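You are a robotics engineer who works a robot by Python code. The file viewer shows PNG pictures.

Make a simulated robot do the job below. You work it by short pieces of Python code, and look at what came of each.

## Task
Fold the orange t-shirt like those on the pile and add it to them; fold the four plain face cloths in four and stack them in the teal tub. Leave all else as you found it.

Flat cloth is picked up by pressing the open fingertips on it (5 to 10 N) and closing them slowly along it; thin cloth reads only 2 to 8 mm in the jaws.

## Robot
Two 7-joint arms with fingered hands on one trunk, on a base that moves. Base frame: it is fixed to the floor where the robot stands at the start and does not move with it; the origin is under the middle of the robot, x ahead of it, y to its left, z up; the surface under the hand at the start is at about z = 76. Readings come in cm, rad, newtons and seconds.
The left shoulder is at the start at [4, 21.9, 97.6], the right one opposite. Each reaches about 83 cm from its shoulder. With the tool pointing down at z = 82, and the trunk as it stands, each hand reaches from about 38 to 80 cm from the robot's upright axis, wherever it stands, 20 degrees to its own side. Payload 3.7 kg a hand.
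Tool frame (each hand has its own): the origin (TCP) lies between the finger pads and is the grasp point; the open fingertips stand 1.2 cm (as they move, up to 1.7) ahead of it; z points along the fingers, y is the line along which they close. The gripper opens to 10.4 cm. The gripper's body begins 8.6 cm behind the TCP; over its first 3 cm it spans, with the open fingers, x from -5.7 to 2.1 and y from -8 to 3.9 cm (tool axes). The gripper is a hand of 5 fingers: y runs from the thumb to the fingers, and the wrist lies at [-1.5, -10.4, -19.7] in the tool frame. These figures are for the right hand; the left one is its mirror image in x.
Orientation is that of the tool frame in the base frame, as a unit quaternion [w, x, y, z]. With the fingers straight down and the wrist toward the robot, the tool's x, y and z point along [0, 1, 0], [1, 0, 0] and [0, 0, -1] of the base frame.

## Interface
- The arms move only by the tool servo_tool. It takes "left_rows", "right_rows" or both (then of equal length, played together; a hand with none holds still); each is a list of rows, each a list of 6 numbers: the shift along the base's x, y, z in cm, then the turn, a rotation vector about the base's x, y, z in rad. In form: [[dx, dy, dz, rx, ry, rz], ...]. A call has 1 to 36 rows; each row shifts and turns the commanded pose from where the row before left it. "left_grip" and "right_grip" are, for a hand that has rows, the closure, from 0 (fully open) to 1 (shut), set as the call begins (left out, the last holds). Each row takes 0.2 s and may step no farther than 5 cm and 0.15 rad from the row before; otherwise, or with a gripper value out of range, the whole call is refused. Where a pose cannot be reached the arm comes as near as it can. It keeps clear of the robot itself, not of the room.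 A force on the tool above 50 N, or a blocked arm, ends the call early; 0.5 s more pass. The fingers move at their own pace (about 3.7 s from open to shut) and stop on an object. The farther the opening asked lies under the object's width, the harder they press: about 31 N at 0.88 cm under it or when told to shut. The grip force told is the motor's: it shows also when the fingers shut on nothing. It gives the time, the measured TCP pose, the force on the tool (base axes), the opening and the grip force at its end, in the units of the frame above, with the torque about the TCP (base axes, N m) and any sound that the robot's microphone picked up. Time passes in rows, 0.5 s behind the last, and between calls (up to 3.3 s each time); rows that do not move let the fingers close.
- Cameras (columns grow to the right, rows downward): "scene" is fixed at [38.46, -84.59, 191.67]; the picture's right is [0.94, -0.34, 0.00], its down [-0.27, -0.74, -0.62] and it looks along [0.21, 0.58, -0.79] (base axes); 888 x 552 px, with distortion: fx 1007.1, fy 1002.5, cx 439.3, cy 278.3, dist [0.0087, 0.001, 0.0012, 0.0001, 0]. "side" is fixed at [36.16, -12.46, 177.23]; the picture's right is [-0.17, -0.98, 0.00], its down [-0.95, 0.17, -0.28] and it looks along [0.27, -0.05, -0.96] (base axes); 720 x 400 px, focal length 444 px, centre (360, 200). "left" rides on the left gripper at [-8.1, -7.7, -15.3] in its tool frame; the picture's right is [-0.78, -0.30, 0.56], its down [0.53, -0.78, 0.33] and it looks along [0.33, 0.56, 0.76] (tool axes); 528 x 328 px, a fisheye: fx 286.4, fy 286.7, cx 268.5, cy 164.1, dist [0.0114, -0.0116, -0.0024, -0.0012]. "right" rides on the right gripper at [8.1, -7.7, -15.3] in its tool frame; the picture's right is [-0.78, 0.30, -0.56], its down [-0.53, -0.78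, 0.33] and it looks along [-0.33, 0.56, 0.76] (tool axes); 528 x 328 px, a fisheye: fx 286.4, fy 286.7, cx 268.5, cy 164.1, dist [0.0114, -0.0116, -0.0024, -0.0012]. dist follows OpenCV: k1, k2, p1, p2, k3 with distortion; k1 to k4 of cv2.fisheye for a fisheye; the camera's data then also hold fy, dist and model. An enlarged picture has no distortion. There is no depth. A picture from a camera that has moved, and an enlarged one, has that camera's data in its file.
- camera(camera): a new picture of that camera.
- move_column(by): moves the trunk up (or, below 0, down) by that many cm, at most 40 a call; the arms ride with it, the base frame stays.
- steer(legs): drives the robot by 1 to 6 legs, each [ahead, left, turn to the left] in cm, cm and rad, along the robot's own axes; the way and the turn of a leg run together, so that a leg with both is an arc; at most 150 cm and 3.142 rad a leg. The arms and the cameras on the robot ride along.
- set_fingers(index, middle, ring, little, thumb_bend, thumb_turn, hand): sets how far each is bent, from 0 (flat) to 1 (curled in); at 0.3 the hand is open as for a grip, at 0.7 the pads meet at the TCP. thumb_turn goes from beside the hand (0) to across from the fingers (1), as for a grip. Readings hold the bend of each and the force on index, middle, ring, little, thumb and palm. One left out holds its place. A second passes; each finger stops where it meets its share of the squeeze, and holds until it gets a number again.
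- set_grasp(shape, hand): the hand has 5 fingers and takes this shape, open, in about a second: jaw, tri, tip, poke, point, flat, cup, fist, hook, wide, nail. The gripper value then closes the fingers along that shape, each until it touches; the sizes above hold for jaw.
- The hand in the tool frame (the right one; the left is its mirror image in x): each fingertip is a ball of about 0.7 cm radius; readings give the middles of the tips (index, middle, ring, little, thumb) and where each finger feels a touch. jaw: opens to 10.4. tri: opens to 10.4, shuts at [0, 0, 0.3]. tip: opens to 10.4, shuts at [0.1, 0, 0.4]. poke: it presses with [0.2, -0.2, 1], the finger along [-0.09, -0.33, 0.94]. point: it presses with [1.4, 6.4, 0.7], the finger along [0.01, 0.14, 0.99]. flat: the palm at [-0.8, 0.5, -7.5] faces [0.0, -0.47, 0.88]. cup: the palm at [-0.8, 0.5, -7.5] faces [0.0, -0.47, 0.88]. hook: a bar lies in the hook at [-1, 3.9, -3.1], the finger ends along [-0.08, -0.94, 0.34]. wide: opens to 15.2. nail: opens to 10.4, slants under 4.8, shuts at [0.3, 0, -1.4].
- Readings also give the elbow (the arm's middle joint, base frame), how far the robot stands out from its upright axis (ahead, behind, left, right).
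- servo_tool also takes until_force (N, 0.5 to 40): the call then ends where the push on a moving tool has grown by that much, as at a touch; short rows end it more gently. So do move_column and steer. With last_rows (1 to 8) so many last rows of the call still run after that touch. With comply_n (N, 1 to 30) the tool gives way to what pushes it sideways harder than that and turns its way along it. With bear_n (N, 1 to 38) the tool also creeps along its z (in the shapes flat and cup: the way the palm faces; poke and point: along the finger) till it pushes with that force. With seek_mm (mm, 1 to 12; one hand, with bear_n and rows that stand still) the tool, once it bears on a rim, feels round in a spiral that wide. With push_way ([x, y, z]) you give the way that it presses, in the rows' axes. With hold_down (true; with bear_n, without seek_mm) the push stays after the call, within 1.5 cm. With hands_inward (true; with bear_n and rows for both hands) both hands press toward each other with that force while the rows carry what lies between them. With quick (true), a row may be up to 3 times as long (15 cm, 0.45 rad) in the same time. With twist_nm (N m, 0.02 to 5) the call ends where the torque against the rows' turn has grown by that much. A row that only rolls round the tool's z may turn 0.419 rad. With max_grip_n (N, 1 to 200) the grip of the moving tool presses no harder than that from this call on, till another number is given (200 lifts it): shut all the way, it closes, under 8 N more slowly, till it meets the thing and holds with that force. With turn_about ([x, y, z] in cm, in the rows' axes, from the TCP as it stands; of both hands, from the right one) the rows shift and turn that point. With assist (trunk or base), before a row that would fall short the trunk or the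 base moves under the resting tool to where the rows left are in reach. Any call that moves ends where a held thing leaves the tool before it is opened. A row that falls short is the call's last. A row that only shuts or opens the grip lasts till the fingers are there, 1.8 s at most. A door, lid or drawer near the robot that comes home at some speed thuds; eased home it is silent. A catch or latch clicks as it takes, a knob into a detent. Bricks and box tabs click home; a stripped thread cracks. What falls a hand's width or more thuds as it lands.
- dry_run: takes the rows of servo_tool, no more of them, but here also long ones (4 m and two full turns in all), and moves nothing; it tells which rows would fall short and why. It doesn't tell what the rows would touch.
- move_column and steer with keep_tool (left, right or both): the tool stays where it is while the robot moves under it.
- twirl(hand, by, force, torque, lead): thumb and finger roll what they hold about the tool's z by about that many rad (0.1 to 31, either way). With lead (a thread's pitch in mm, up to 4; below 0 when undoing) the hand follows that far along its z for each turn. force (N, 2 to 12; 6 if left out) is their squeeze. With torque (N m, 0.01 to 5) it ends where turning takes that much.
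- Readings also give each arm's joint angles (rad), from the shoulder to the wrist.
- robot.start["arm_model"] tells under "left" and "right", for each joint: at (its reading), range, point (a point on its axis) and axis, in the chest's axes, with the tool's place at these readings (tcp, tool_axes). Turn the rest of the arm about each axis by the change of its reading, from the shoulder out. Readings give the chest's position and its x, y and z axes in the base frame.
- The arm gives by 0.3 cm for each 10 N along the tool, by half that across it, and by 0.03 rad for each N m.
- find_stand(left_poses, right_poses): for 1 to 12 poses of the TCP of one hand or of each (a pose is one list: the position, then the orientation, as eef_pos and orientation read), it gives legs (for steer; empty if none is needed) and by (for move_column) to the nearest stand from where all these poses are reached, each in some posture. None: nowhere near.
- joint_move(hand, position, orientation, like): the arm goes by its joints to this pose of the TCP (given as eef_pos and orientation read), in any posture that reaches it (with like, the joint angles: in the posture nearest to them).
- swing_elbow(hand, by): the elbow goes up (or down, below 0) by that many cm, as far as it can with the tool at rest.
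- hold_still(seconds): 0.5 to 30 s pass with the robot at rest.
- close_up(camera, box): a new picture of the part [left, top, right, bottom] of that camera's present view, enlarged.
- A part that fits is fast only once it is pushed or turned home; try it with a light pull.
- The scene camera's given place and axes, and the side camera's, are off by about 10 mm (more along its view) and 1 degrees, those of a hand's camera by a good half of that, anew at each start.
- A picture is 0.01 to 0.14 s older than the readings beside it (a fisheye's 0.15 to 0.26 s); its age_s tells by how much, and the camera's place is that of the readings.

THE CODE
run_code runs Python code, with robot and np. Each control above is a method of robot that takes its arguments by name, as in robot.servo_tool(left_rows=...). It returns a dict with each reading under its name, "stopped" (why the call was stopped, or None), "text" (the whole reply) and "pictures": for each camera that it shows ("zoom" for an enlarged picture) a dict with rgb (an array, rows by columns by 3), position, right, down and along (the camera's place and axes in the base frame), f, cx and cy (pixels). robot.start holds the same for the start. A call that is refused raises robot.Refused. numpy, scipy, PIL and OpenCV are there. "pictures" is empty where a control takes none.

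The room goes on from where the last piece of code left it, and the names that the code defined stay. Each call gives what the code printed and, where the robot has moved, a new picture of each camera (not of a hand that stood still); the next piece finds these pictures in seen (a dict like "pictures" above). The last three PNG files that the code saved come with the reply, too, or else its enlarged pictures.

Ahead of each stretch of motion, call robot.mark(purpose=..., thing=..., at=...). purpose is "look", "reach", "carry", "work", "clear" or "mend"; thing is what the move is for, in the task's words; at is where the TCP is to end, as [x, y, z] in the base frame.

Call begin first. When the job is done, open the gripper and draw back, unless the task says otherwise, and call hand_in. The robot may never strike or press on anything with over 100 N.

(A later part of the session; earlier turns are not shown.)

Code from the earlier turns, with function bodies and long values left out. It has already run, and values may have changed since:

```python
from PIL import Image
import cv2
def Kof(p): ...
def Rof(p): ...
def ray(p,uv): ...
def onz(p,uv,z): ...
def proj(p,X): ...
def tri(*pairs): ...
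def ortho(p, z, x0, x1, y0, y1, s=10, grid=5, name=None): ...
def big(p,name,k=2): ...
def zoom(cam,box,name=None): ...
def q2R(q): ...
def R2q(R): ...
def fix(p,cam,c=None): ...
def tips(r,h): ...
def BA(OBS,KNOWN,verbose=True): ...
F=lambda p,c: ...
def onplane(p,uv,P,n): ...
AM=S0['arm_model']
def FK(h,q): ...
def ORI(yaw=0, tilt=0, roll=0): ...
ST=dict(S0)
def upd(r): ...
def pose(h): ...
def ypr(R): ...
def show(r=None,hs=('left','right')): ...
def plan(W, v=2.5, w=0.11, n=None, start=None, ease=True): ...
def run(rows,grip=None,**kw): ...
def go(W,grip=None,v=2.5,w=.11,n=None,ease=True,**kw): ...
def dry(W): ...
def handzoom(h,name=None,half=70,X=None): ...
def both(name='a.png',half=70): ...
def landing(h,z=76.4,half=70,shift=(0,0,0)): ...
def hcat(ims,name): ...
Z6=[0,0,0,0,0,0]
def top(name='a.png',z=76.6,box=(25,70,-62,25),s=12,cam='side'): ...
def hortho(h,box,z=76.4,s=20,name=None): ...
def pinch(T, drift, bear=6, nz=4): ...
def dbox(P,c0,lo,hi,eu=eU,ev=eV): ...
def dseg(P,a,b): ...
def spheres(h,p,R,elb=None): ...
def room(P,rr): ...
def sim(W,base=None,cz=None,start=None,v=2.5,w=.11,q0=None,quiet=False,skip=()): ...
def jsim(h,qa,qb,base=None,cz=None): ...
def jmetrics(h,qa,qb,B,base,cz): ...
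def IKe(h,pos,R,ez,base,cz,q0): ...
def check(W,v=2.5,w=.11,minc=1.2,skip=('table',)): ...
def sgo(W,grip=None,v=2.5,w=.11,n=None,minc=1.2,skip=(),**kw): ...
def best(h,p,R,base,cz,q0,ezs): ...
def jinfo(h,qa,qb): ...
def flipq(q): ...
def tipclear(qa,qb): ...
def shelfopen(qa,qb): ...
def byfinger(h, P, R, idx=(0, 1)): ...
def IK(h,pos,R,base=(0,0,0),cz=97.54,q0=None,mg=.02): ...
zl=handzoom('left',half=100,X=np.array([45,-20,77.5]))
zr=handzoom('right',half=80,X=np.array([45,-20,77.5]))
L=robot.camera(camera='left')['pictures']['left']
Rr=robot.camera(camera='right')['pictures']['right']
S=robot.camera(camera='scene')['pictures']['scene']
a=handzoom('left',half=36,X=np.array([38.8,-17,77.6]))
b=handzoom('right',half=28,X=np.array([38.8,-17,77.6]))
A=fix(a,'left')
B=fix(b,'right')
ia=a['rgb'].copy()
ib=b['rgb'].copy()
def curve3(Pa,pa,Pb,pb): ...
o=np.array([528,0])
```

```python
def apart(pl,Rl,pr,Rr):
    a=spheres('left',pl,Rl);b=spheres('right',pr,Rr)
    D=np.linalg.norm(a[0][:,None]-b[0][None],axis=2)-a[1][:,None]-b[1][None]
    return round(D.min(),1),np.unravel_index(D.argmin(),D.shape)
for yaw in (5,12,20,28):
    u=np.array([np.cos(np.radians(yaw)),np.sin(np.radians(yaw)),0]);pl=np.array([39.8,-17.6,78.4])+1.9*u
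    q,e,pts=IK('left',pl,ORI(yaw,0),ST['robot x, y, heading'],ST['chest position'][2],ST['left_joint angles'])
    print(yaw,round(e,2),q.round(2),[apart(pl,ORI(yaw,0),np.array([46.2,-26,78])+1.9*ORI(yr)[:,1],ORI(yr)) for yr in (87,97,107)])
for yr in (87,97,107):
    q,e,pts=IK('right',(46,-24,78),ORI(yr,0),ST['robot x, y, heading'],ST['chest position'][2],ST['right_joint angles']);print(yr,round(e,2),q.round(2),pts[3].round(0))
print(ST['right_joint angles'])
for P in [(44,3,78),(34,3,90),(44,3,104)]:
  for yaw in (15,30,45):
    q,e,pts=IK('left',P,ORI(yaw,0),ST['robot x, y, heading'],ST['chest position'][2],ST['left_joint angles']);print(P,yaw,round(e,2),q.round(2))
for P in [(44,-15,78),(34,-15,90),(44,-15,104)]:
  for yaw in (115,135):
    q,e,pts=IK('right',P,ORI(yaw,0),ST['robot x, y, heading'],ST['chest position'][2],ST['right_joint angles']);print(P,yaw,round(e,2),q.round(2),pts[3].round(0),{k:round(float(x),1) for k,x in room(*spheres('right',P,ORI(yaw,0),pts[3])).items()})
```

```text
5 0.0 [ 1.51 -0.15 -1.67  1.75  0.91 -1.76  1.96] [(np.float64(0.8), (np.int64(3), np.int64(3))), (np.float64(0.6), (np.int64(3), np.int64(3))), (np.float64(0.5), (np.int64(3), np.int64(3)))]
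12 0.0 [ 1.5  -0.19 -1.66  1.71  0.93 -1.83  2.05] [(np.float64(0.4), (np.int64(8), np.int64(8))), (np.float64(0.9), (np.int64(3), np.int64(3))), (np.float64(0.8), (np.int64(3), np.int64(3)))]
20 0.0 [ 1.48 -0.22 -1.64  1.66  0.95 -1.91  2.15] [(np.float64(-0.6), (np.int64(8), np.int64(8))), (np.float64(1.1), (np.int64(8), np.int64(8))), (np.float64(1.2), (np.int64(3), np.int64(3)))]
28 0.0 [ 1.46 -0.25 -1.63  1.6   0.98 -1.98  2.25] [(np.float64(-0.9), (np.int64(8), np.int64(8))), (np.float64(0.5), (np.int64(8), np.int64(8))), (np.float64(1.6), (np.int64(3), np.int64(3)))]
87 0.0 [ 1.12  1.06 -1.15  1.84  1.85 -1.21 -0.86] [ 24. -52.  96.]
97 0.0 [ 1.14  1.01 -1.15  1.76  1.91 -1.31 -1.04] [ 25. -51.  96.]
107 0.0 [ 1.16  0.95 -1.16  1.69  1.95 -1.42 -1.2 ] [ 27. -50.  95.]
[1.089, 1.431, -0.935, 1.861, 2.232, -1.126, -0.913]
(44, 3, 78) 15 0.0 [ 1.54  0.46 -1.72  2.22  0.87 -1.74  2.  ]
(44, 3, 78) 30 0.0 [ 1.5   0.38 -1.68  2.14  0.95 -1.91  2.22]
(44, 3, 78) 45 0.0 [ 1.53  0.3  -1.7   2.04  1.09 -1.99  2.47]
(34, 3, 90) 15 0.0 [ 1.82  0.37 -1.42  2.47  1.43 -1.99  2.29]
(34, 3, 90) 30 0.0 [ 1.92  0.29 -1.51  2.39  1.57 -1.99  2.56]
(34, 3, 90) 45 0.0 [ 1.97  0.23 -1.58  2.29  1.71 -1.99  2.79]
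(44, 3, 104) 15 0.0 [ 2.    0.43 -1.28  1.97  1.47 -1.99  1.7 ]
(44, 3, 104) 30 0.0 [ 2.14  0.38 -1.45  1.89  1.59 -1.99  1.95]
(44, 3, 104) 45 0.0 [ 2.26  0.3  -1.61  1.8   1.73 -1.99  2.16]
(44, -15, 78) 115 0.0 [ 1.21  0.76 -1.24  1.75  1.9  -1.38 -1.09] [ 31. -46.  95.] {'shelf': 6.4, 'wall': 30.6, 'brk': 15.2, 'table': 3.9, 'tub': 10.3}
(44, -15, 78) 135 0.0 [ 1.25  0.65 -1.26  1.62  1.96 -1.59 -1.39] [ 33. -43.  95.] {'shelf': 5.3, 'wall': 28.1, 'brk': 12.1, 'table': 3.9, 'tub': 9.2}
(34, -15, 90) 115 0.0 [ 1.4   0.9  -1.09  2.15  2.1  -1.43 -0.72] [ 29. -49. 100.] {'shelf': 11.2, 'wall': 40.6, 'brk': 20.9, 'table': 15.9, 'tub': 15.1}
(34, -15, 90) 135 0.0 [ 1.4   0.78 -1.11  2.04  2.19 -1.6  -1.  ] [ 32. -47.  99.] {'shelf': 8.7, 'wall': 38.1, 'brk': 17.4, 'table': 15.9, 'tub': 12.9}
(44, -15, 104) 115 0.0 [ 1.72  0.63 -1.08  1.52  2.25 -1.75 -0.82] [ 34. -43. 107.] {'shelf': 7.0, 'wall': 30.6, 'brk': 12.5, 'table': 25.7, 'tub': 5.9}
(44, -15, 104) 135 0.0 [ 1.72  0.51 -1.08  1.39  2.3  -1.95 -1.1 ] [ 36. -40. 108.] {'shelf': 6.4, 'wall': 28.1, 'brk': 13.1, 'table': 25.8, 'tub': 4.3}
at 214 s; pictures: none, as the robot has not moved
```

```python
RL=ORI(20,0);RR=ORI(100,0)
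pl=np.array([39.8,-17.7,80.6])+1.9*RL[:,1]
pr=np.array([46.45,-25.9,80.0])+1.9*RR[:,1]
print(pl,pr)
robot.mark(purpose='mend',thing='yellow face cloth',at=pr.tolist())
W={'left':[((39.5,-16.6,82.8),ORI(7,3)),(pl,RL)],'right':[((46.2,-27.2,85),ORI(88,5)),(pr,RR)]}
print(check(W,2,.11,1.2,('table',)))
r=sgo(W,grip=.77,v=2,skip=('table',))
hcat([landing('left',77.8,50),landing('right',77.3,50)],'a.png')
```

```text
[ 41.58541598 -17.05016173  80.6       ] [ 46.12006846 -24.02886527  80.        ]
[]
left [ 41.64 -16.99  80.54] ytr [19.8 -0.1  0.1] F [-0.1, 0.4, -0.1] open 2.35 gf 0.0 ff [0.0, 0.1, 0.0, 0.0, 0.0, 0.0] elb [ 39.   9. 103.] q [ 1.59 -0.21 -1.65  1.69  1.06 -1.88  2.18]
right [ 46.12 -24.03  79.96] ytr [99.9 -0.1  0. ] F [0.1, 0.1, 0.2] open 2.53 gf 0.0 ff [0.1, 0.1, 0.0, 0.1, 0.0, 0.0] elb [ 26. -51.  95.] q [ 1.15  0.98 -1.09  1.76  1.92 -1.4  -1.03]
["left joints allow a turn about the tool's z of: [3.84, -0.698]", "right joints allow a turn about the tool's z of: [1.745, -2.443]", 'stops so far: 1']
base [3.89, -3.84, 0.003] chest z 102.36 t 216.0
at 216 s; pictures: scene, right, left, side, a.png
```

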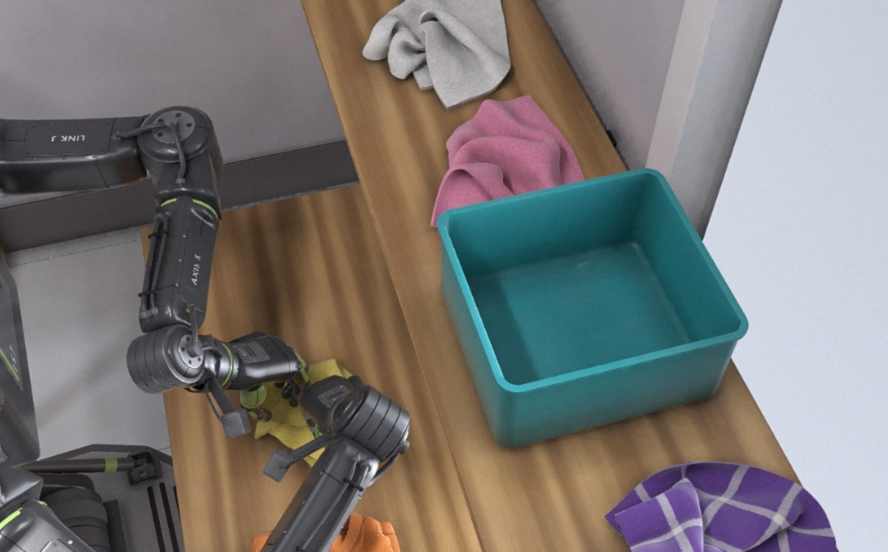

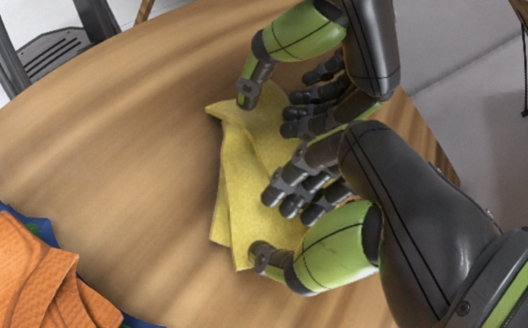

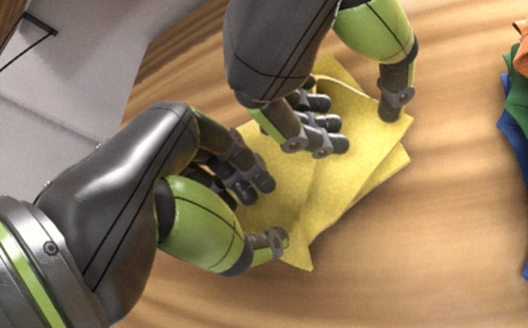

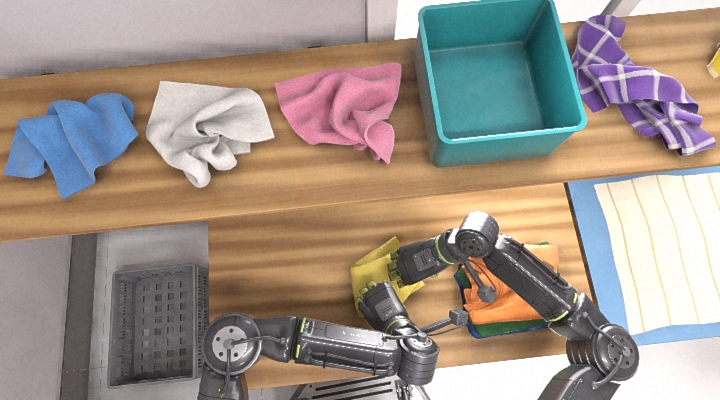

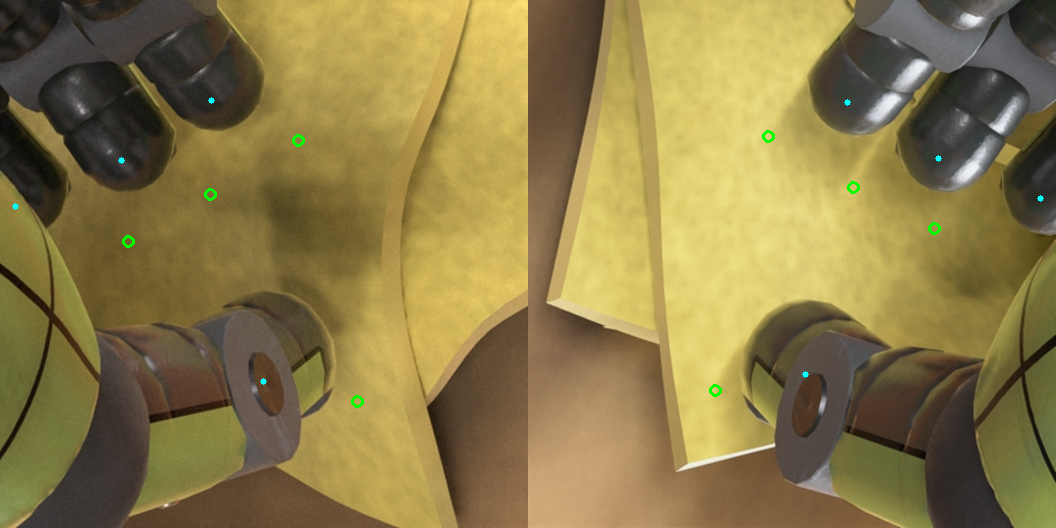

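```python
T={'left':(np.array([41.6,-16.95,78.9]),RL),'right':(np.array([46.1,-23.95,78.4]),RR)}
r=run(plan({h:[T[h]] for h in T},v=1.0))
r=run({h:[Z6]*4 for h in T},bear_n=5);show(r)
both('a.png',55)
dr={'left':.3*RL[:2,1],'right':.3*RR[:2,1]}
r=run({h:[[dr[h][0]/6,dr[h][1]/6,0,0,0,0]]*6+[Z6]*2 for h in T},grip=1.0,bear_n=5);show(r)
both('b.png',55)
```

```text
left [ 41.58 -16.96  78.37] ytr [20.1  0.2 -0. ] F [-0.5, 0.4, 1.7] open 2.34 gf 0.1 ff [0.1, 0.0, 0.1, 0.0, 0.0, 0.0] elb [ 38.   9. 101.] q [ 1.55 -0.22 -1.69  1.68  1.02 -1.86  2.2 ]
right [ 46.12 -23.91  77.94] ytr [99.9 -0.  -0.1] F [0.2, 0.2, 2.7] open 2.53 gf 0.0 ff [0.0, 0.0, 0.0, 0.1, 0.0, 0.0] elb [ 26. -51.  95.] q [ 1.11  0.98 -1.1   1.75  1.89 -1.36 -1.06]
["left joints allow a turn about the tool's z of: [3.84, -0.698]", "right joints allow a turn about the tool's z of: [1.745, -2.443]", 'stops so far: 1']
base [3.89, -3.84, 0.003] chest z 102.36 t 218.2
left [ 41.79 -16.96  77.81] ytr [20.1  0.2 -0.1] F [-1.1, 0.3, 4.9] open 0.0 gf 30.9 ff [0.0, 0.1, 0.0, 0.0, 0.1, 0.0] elb [ 39.   9. 101.] q [ 1.54 -0.22 -1.7   1.67  1.01 -1.85  2.2 ]
right [ 46.08 -23.72  77.96] ytr [99.8 -0.1 -0.2] F [0.9, -1.2, 5.1] open 0.0 gf 30.9 ff [0.1, 0.0, 0.0, 0.0, 0.0, 0.0] elb [ 26. -51.  95.] q [ 1.11  0.97 -1.1   1.76  1.89 -1.36 -1.06]
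["left joints allow a turn about the tool's z of: [3.84, -0.698]", "right joints allow a turn about the tool's z of: [1.571, -2.443]", 'stops so far: 1']
base [3.89, -3.84, 0.003] chest z 102.33 t 222.3
at 222 s; pictures: scene, right, left, side, a.png, b.png
```

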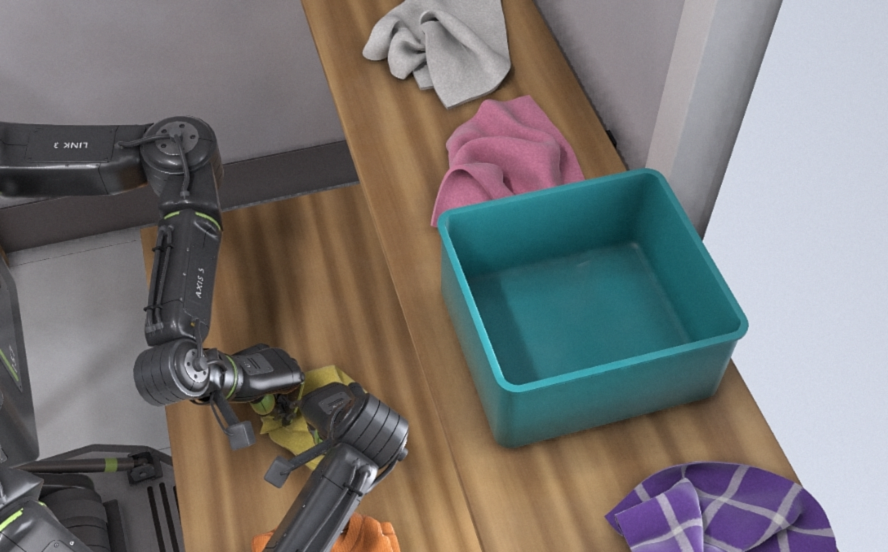

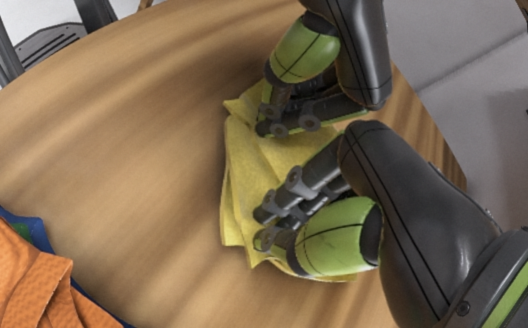

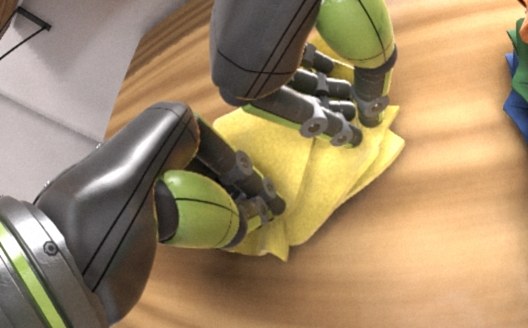

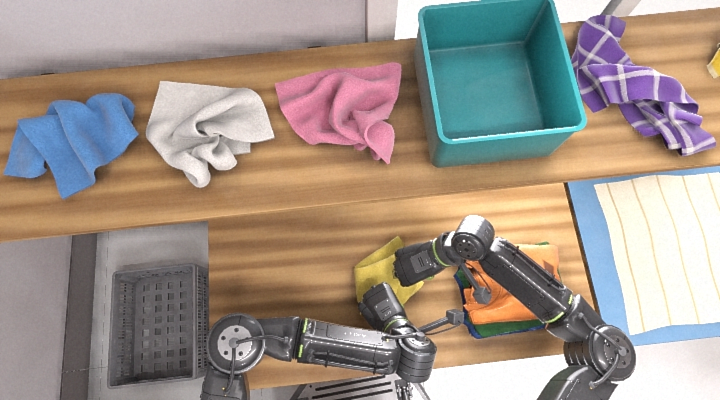

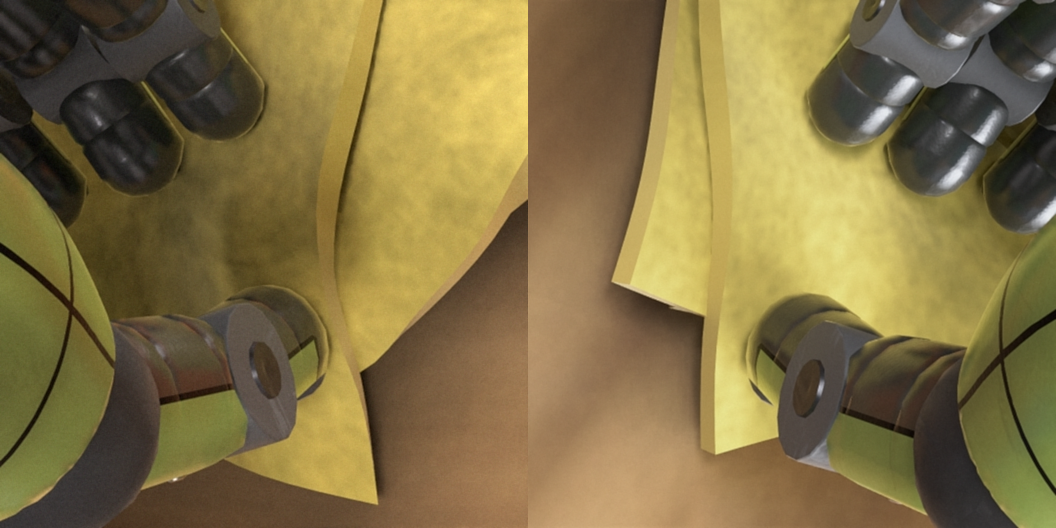

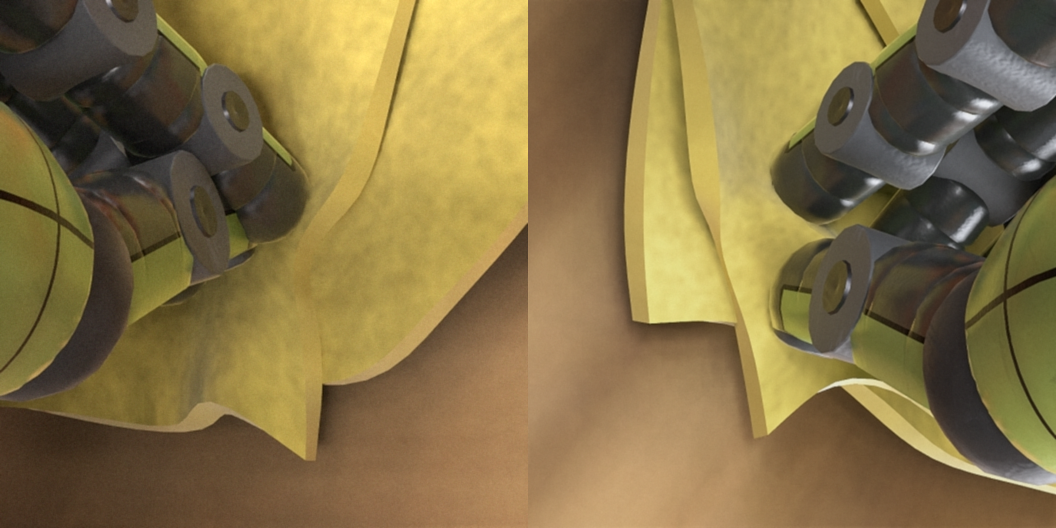

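```python
robot.mark(purpose='mend',thing='yellow face cloth',at=[42,-16,92])
W={'left':[((41.8,-16.5,81),RL),((42,-6,91),ORI(18,4))],'right':[((46,-23.6,81),RR),((43,-19.5,91),ORI(112,2))]}
print(check(W,2,.11,1.2,('table',)))
r=sgo(W,v=2,skip=('table',),minc=1.0) if not [b for b in check(W,2,.11,1.2,('table',)) if b[0]!='hands'] and False else go(W,v=2)
show(r)
```

```text
[('right', 5, 'shelf', 1.1), ('right', 6, 'shelf', 1.0), ('hands', 0, np.float64(1.0))]
left [42.07 -5.88 90.77] ytr [18.3  3.7 -0. ] F [0.1, 0.4, 0.0] open 0.0 gf 3.2 ff [0.1, 0.1, 0.1, 0.0, 0.0, 0.0] elb [ 36.  20. 117.] q [ 2.04  0.12 -1.69  2.06  1.39 -1.73  2.2 ]
right [ 43.03 -19.43  90.9 ] ytr [112.4   2.    0.2] F [0.3, -0.3, 0.1] open 0.0 gf 31.1 ff [0.0, 0.1, 0.0, 0.0, 0.0, 0.0] elb [ 30. -49.  99.] q [ 1.35  0.85 -1.01  1.79  2.09 -1.61 -0.93]
["left joints allow a turn about the tool's z of: [4.712, -1.396]", "right joints allow a turn about the tool's z of: [2.618, -2.269]", 'stops so far: 1']
base [3.89, -3.84, 0.003] chest z 102.4 t 225.0
at 225 s; pictures: scene, right, left, side
```

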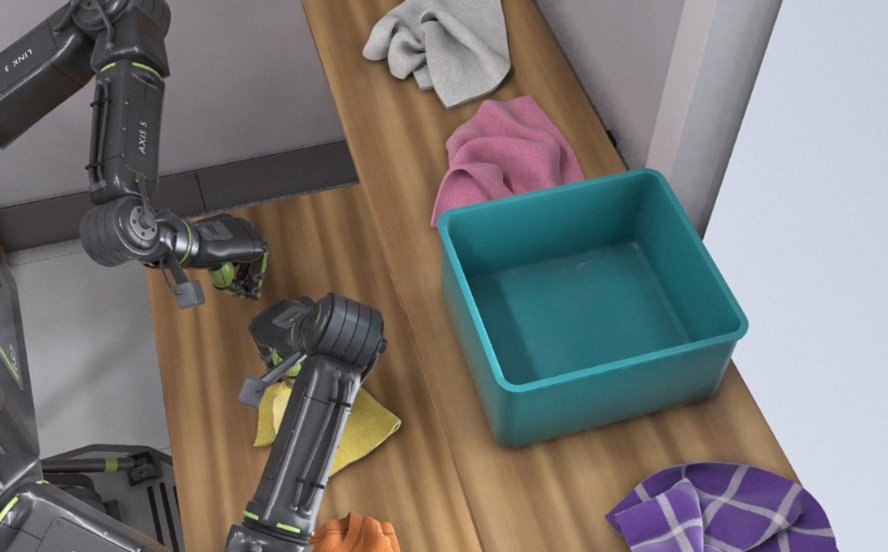

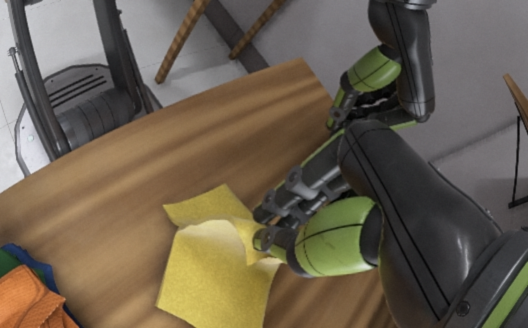

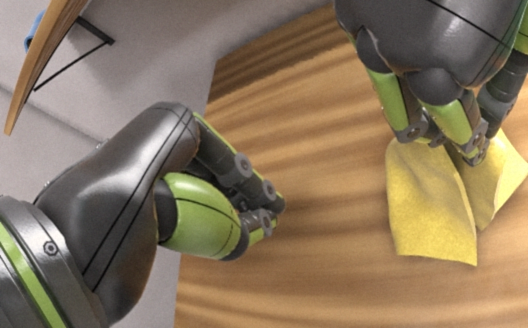

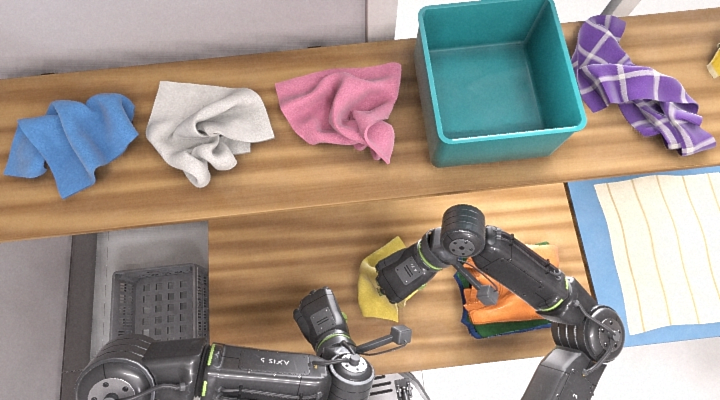

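```python
zl=zoom('left',[348,100,528,290]);zr=zoom('right',[130,158,300,328])
hcat([zl['rgb'],zr['rgb']],'a.png')
zs=zoom('scene',[220,340,420,500]);zd=zoom('side',[335,215,455,335])
hcat([zs['rgb'],zd['rgb']],'b.png')
print(zl['rgb'].shape,zr['rgb'].shape,zs['rgb'].shape,zd['rgb'].shape)
```

```text
(528, 528, 3) (528, 528, 3) (549, 888, 3) (400, 720, 3)
at 225 s; pictures: a.png, b.png
```

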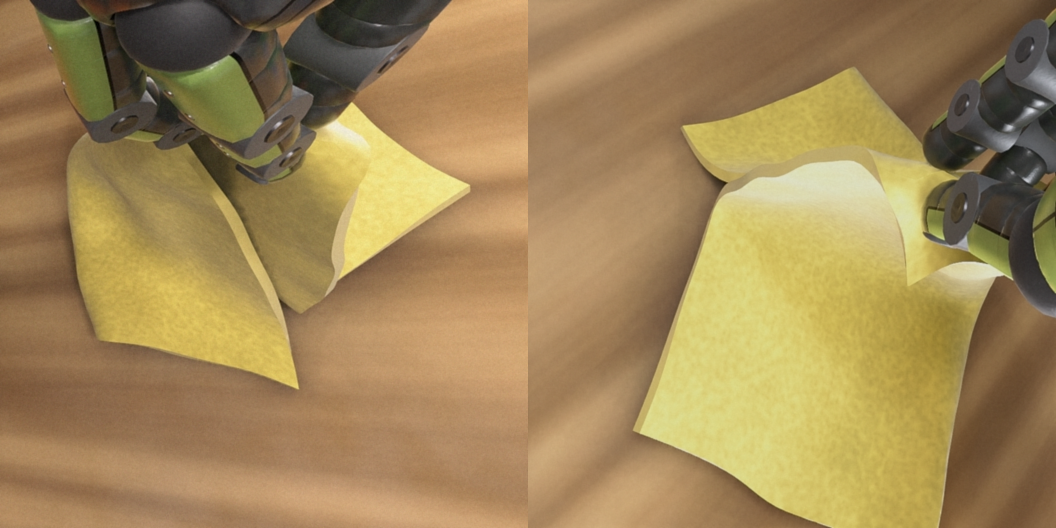

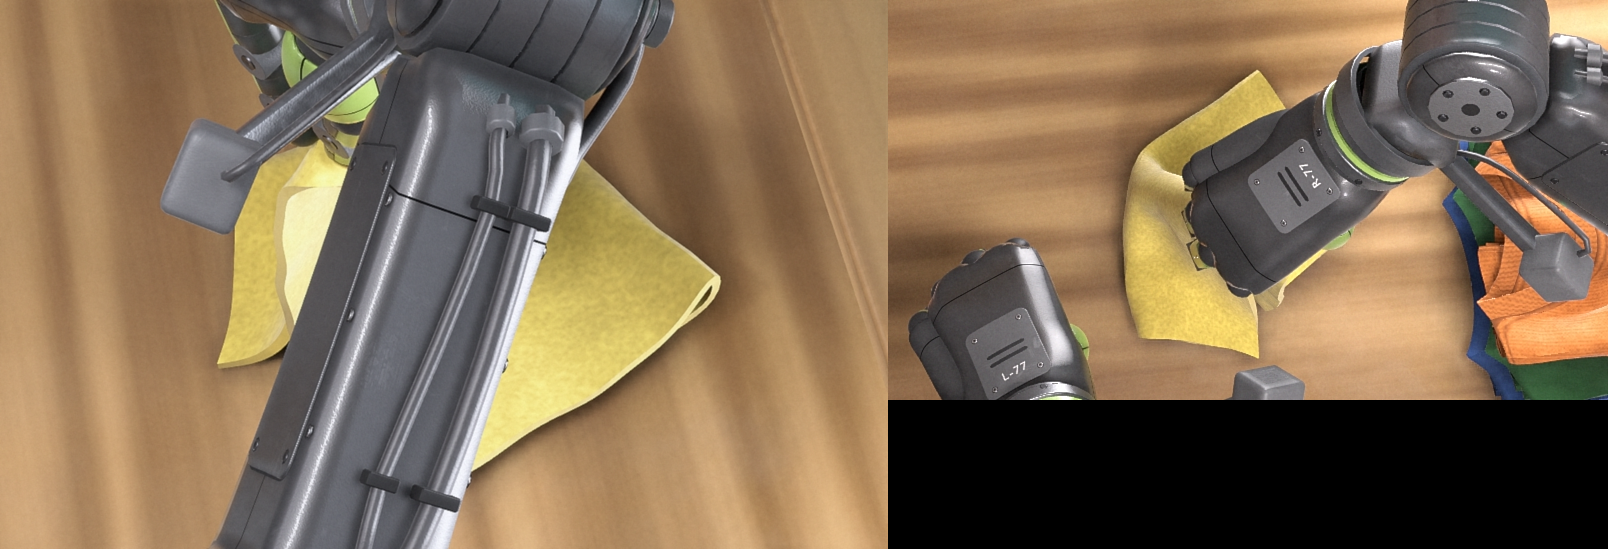

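```python
W={'right':[((42,-18,102),ORI(85,5)),((43,-14,113),ORI(15,25))],'left':[((42,4,93),ORI(8,3,-25)),((42,10,93),ORI(0,0,-60))]}
sim(W);print(check(W))
print(dry(W))
```

```text
left rows 20 ikerr 0.5 {} q [ 0.21  1.07 -0.03  2.41  1.38 -0.9   1.23] elb [13. 46. 88.]
right rows 20 ikerr 0.0 {'shelf': (3.0, 0)} q [ 2.06  0.78 -1.08  2.23  1.35 -1.64  1.19] elb [ 28. -47. 115.]
hands apart 5.6 0
[('left', 7, 'ik', 0.3, [1.68, 1.0, -1.37, 2.49, 1.1, -1.3, 1.86]), ('left', 8, 'ik', 0.5, [1.35, 1.02, -1.04, 2.49, 1.09, -1.36, 1.74]), ('left', 9, 'ik', 0.5, [1.07, 0.99, -0.73, 2.49, 1.09, -1.41, 1.62]), ('left', 10, 'ik', 0.4, [0.87, 0.97, -0.53, 2.49, 1.11, -1.41, 1.54])]
left hand would fall short: row 2 (row 2: joint 4 at its end (1 is at the shoulder); short by 4.7 cm and 0.489 rad; another posture of the arm reaches the last pose; with assist the robot looks for a place from which the rows are in reach)
left fingertips at the last pose, as now bent (base frame): [[42.1, 9.3, 93.4], [42.3, 10.2, 91.7], [42.4, 11.3, 90.6], [42.6, 13.1, 89.9], [41.5, 10.0, 92.8]]
right fingertips at the last pose, as now bent (base frame): [[43.4, -13.2, 112.7], [43.8, -15.1, 112.6], [43.6, -16.6, 112.9], [43.6, -18.2, 114.0], [42.3, -14.2, 112.1]]
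None
at 225 s; pictures: scene, side
```

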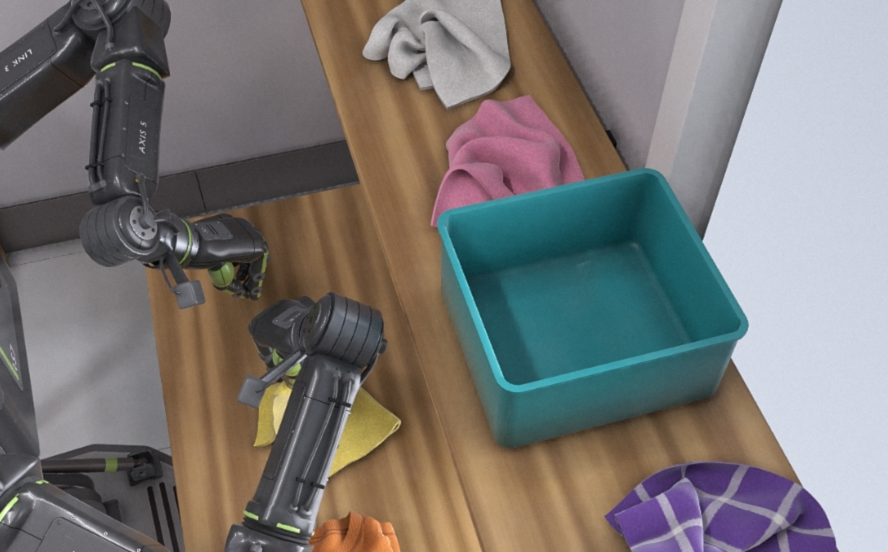

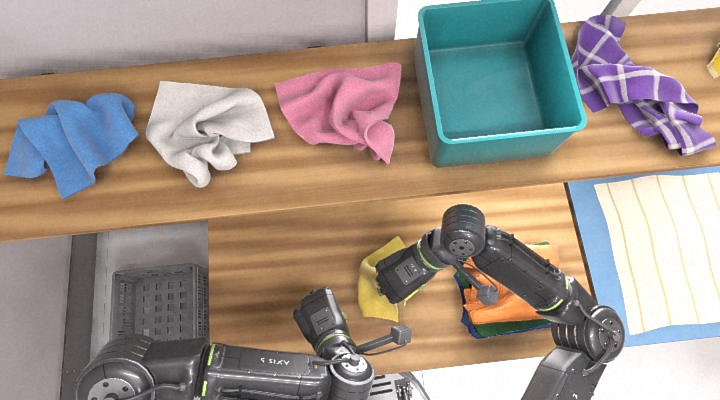

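```python
W={'right':[((42,-18.5,102),ORI(85,5)),((45,-18,113),ORI(15,25))],'left':[((45,-1,91.5),ORI(8,2,-18)),((47,3,92),ORI(0,0,-40))]}
sim(W);bad=check(W);print(bad)
if not bad:
    robot.mark(purpose='mend',thing='yellow face cloth',at=[45,-18,113])
    r=sgo(W,grip={'left':.55})
```

```text
left rows 20 ikerr 0.0 {} q [ 1.77  1.02 -1.65  2.29  1.11 -0.83  1.74] elb [ 26.  44. 106.]
right rows 20 ikerr 0.0 {'shelf': (3.0, 0)} q [ 1.99  0.9  -1.04  2.2   1.34 -1.58  1.04] elb [ 27. -49. 112.]
hands apart 4.3 1
[]
right [ 45.01 -18.02 112.85] ytr [15.4 25.1 -0.2] F [1.1, 0.4, -0.1] open 0.0 gf 31.6 ff [0.0, 0.0, 0.1, 0.1, 0.1, 0.0] elb [ 27. -50. 112.] q [ 2.    0.9  -1.05  2.2   1.35 -1.58  1.04]
left [47.03  2.97 91.94] ytr [  0.1   0.2 -40.1] F [-0.2, 0.3, -0.2] open 4.58 gf 0.0 ff [0.1, 0.1, 0.0, 0.1, 0.0, 0.0] elb [ 26.  44. 106.] q [ 1.76  1.03 -1.64  2.3   1.1  -0.84  1.74]
["left joints allow a turn about the tool's z of: [0.524, -2.618]", "right joints allow a turn about the tool's z of: [2.618, -3.665]", 'stops so far: 1']
base [3.89, -3.84, 0.003] chest z 102.38 t 230.2
at 230 s; pictures: scene, right, left, side
```

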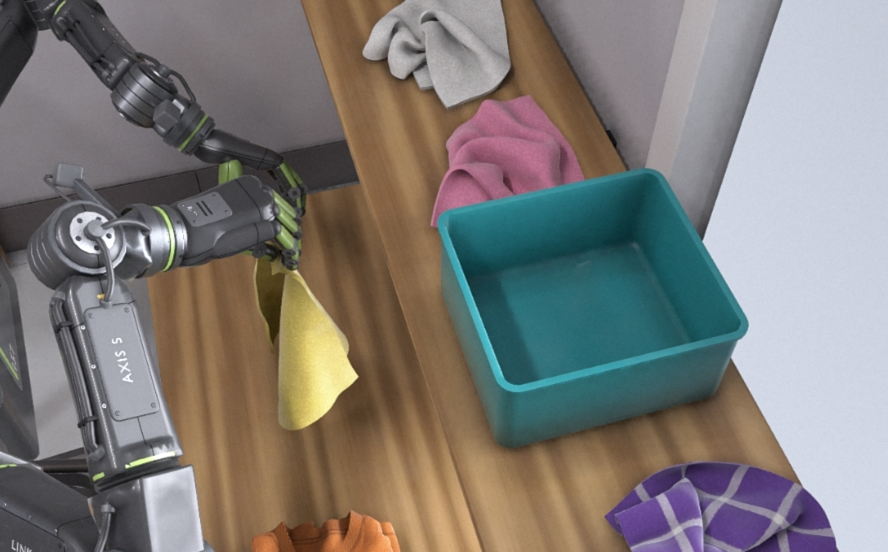

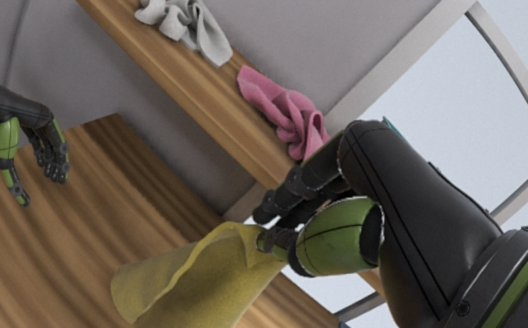

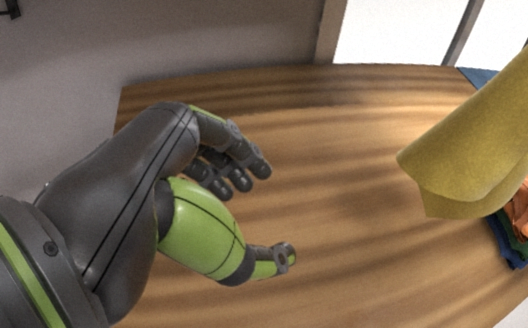

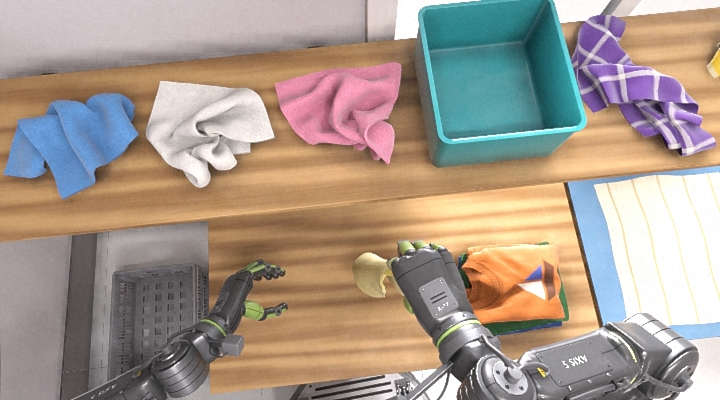

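```python
zl=zoom('left',[358,70,528,240]);zr=zoom('right',[95,148,295,328])
hcat([zl['rgb'],zr['rgb']],'a.png')
zs=zoom('scene',[210,240,410,440]);zd=zoom('side',[335,235,415,315])
hcat([zs['rgb'],zd['rgb']],'b.png')
```

```text
at 234 s; pictures: a.png, b.png
```

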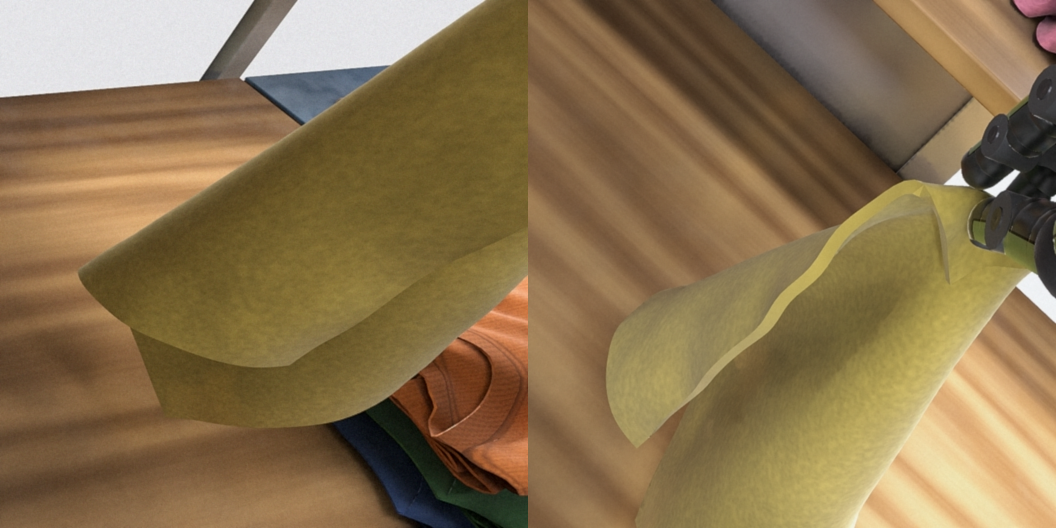

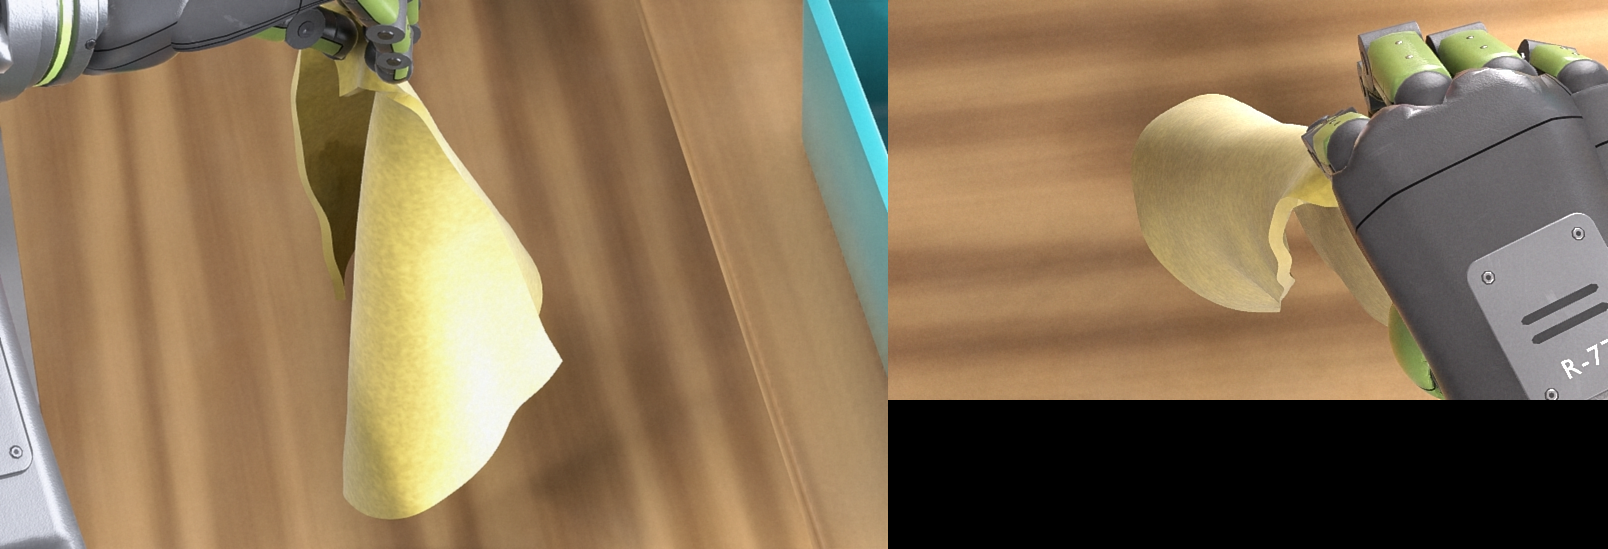

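```python
ZL=fix(zl,'left');ZR=fix(zr,'right');ZS=fix(zs,'scene');ZD=fix(zd,'side')
print('C2',tri((ZL,(290,366)),(ZR,(112,446)),(ZS,(341,298)),(ZD,(392,311))))
print('edge')
for x in curve3(ZS,[(341,298),(327,245),(305,185),(295,110),(300,60)],ZR,np.array([(640,446),(700,385),(765,325),(800,275),(850,220),(910,185)])-o): print(x)
print('hem')
for x in curve3(ZL,[(290,366),(240,365),(190,352),(135,328),(90,290)],ZD,np.array([(1280,311),(1240,308),(1195,290),(1160,255),(1137,205),(1135,150),(1160,112),(1210,94)])-[888,0]): print(x)
# Co on a sphere about the pinch
d=ray(ZS,(562,360))[0];oo=ZS['position'];P=pose('right')[0]
for t in np.arange(105,130,2.): X=oo+d*t;print(X.round(1),round(np.linalg.norm(X-P),1))
```

```text
C2 (array([ 42.55, -15.74,  91.56]), [0.18, 0.23, 0.22, 0.26])
edge
(array([ 42.72, -15.59,  91.08]), [0.1, 0.1])
(array([ 42.57, -15.46,  94.85]), [0.01, 0.01])
(array([ 42.27, -15.34,  99.17]), [0.01, 0.01])
(array([ 42.58, -15.43, 104.21]), [0.01, 0.01])
(array([ 43.22, -15.14, 106.75]), [0.01, 0.01])
hem
(array([ 42.48, -14.66,  92.58]), [0.0, 0.0])
(array([ 43.2 , -13.31,  92.02]), [0.0, 0.0])
(array([ 44.4 , -12.14,  91.57]), [0.01, 0.01])
(array([ 46.34, -11.33,  90.8 ]), [0.0, 0.0])
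(array([ 49.17, -11.35,  89.96]), [0.01, 0.01])
[ 49.3 -29.2 102.5] 15.8
[ 49.5 -28.1 100.8] 16.4
[ 49.7 -27.   99.1] 17.1
[ 49.9 -26.   97.4] 18.1
[ 50.1 -24.9  95.7] 19.2
[ 50.3 -23.9  94. ] 20.4
[ 50.5 -22.8  92.4] 21.8
[ 50.7 -21.7  90.7] 23.2
[ 50.9 -20.7  89. ] 24.7
[ 51.2 -19.6  87.3] 26.3
[ 51.4 -18.6  85.6] 28.0
[ 51.6 -17.5  83.9] 29.6
[ 51.8 -16.4  82.3] 31.4
at 234 s; pictures: none, as the robot has not moved
```

```python
W={'right':[((40,-16,113),ORI(72,25))],'left':[((47,-3,92.5),ORI(0,0,-58))]}
sim(W);bad=check(W);print(bad)
if not bad:
    robot.mark(purpose='mend',thing='yellow face cloth',at=[47,-3,92.5])
    r=sgo(W,w=.09)
    robot.hold_still(seconds=.5) if False else None
```

```text
left rows 11 ikerr 0.0 {} q [ 1.51  0.94 -1.54  2.29  0.75 -0.66  2.11] elb [ 28.  43. 101.]
right rows 11 ikerr 0.0 {} q [ 1.65  0.99 -0.76  1.95  2.12 -1.27 -0.06] elb [ 26. -51. 105.]
hands apart 19.0 10
[]
right [ 39.95 -16.07 112.99] ytr [71.5 25.1  0.2] F [0.7, -0.4, -0.7] open 0.0 gf 31.1 ff [0.1, 0.0, 0.1, 0.0, 0.0, 0.0] elb [ 26. -52. 106.] q [ 1.67  1.   -0.77  1.96  2.12 -1.25 -0.04]
left [47.01 -3.05 92.5 ] ytr [  0.1   0.2 -57.9] F [-0.3, 0.5, 0.2] open 4.58 gf 0.0 ff [0.0, 0.1, 0.0, 0.0, 0.0, 0.0] elb [ 28.  43. 102.] q [ 1.53  0.95 -1.55  2.3   0.74 -0.66  2.12]
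["left joints allow a turn about the tool's z of: [6.283, -2.618]", "right joints allow a turn about the tool's z of: [3.491, -2.618]", 'stops so far: 1']
base [3.89, -3.84, 0.003] chest z 102.36 t 237.7
at 238 s; pictures: scene, right, left, side
```

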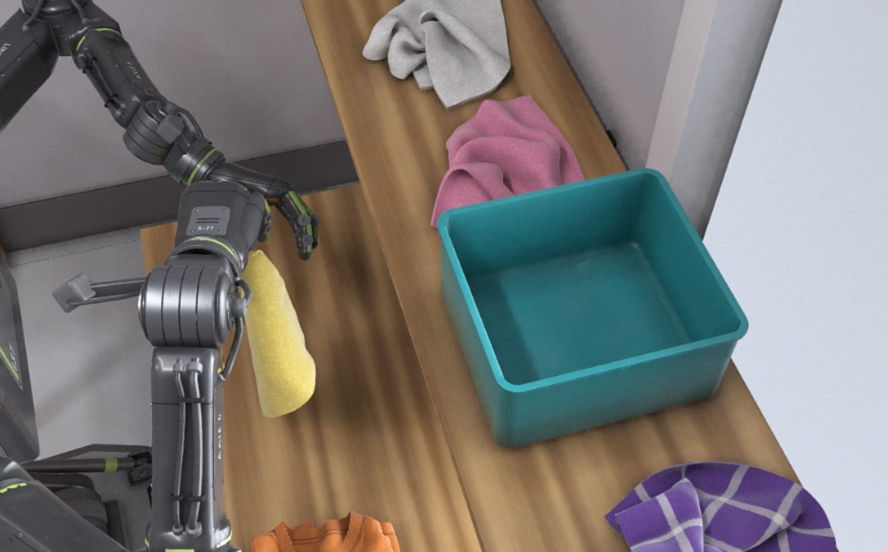

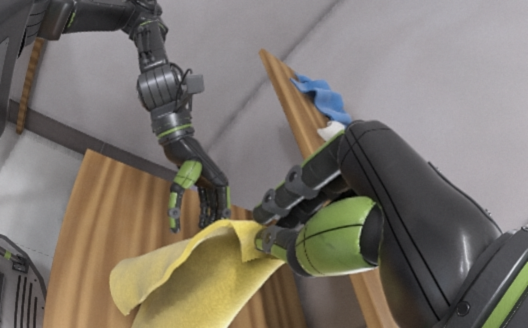

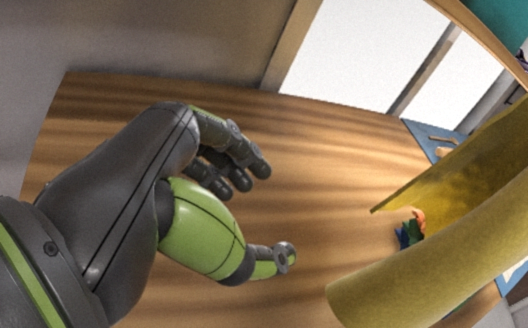

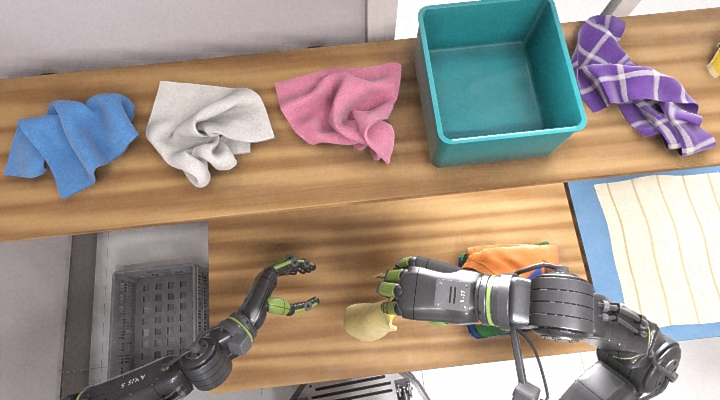

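```python
zl=zoom('left',[320,120,490,290]);zd=zoom('side',[335,255,415,335]);zs=zoom('scene',[210,240,410,440])
hcat([zl['rgb'],zd['rgb']],'a.png');hcat([zs['rgb']],'b.png')
```

```text
at 240 s; pictures: a.png, b.png
```

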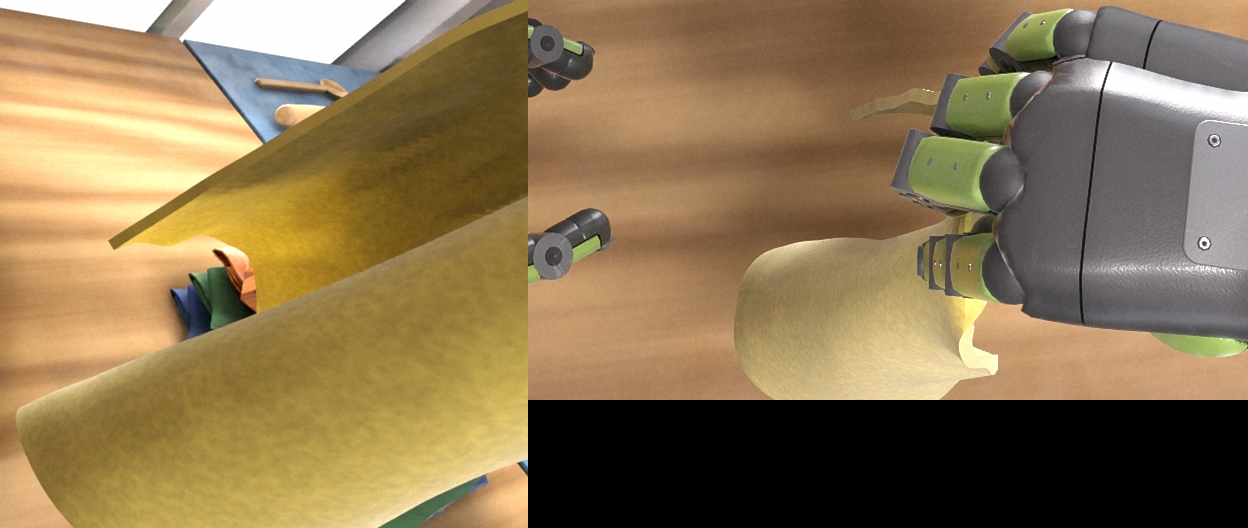

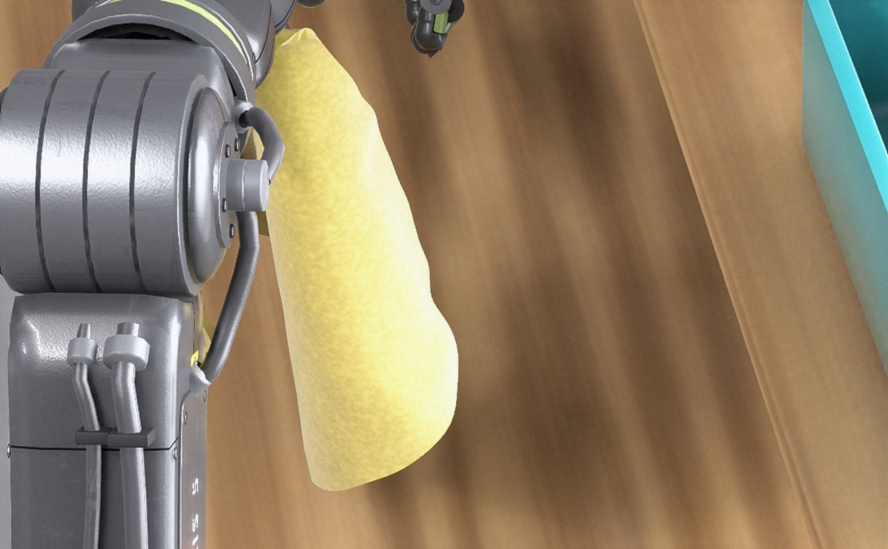

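```python
ZL=fix(zl,'left');ZD=fix(zd,'side');ZS=fix(zs,'scene')
print(tri((ZL,(111,245)),(ZD,(322,116))))
for x in curve3(ZL,[(130,231),(160,210),(200,183),(250,150),(300,122)],ZD,np.array([(850,116),(880,104),(905,98),(935,96)])-o): print(x)
print(proj(ZS,np.array(tri((ZL,(111,245)),(ZD,(322,116)))[0])))
print(tips(ST,'left').round(1))
```

```text
(array([ 46.34, -13.72,  91.64]), [0.13, 0.13])
(array([ 46.24, -13.68,  92.85]), [0.16, 0.16])
(array([ 46.08, -13.62,  94.55]), [0.18, 0.18])
(array([ 45.88, -13.56,  96.53]), [0.2, 0.2])
(array([ 45.66, -13.49,  98.63]), [0.21, 0.21])
(array([ 45.43, -13.46, 100.32]), [0.16, 0.16])
[[410.74940998 231.9602559 ]]
[[50.1 -3.6 92.9]
 [50.1 -2.8 91.4]
 [50.1 -1.6 90.1]
 [50.3  0.2 89.5]
 [44.  -3.3 92.3]]
at 240 s; pictures: none, as the robot has not moved
```

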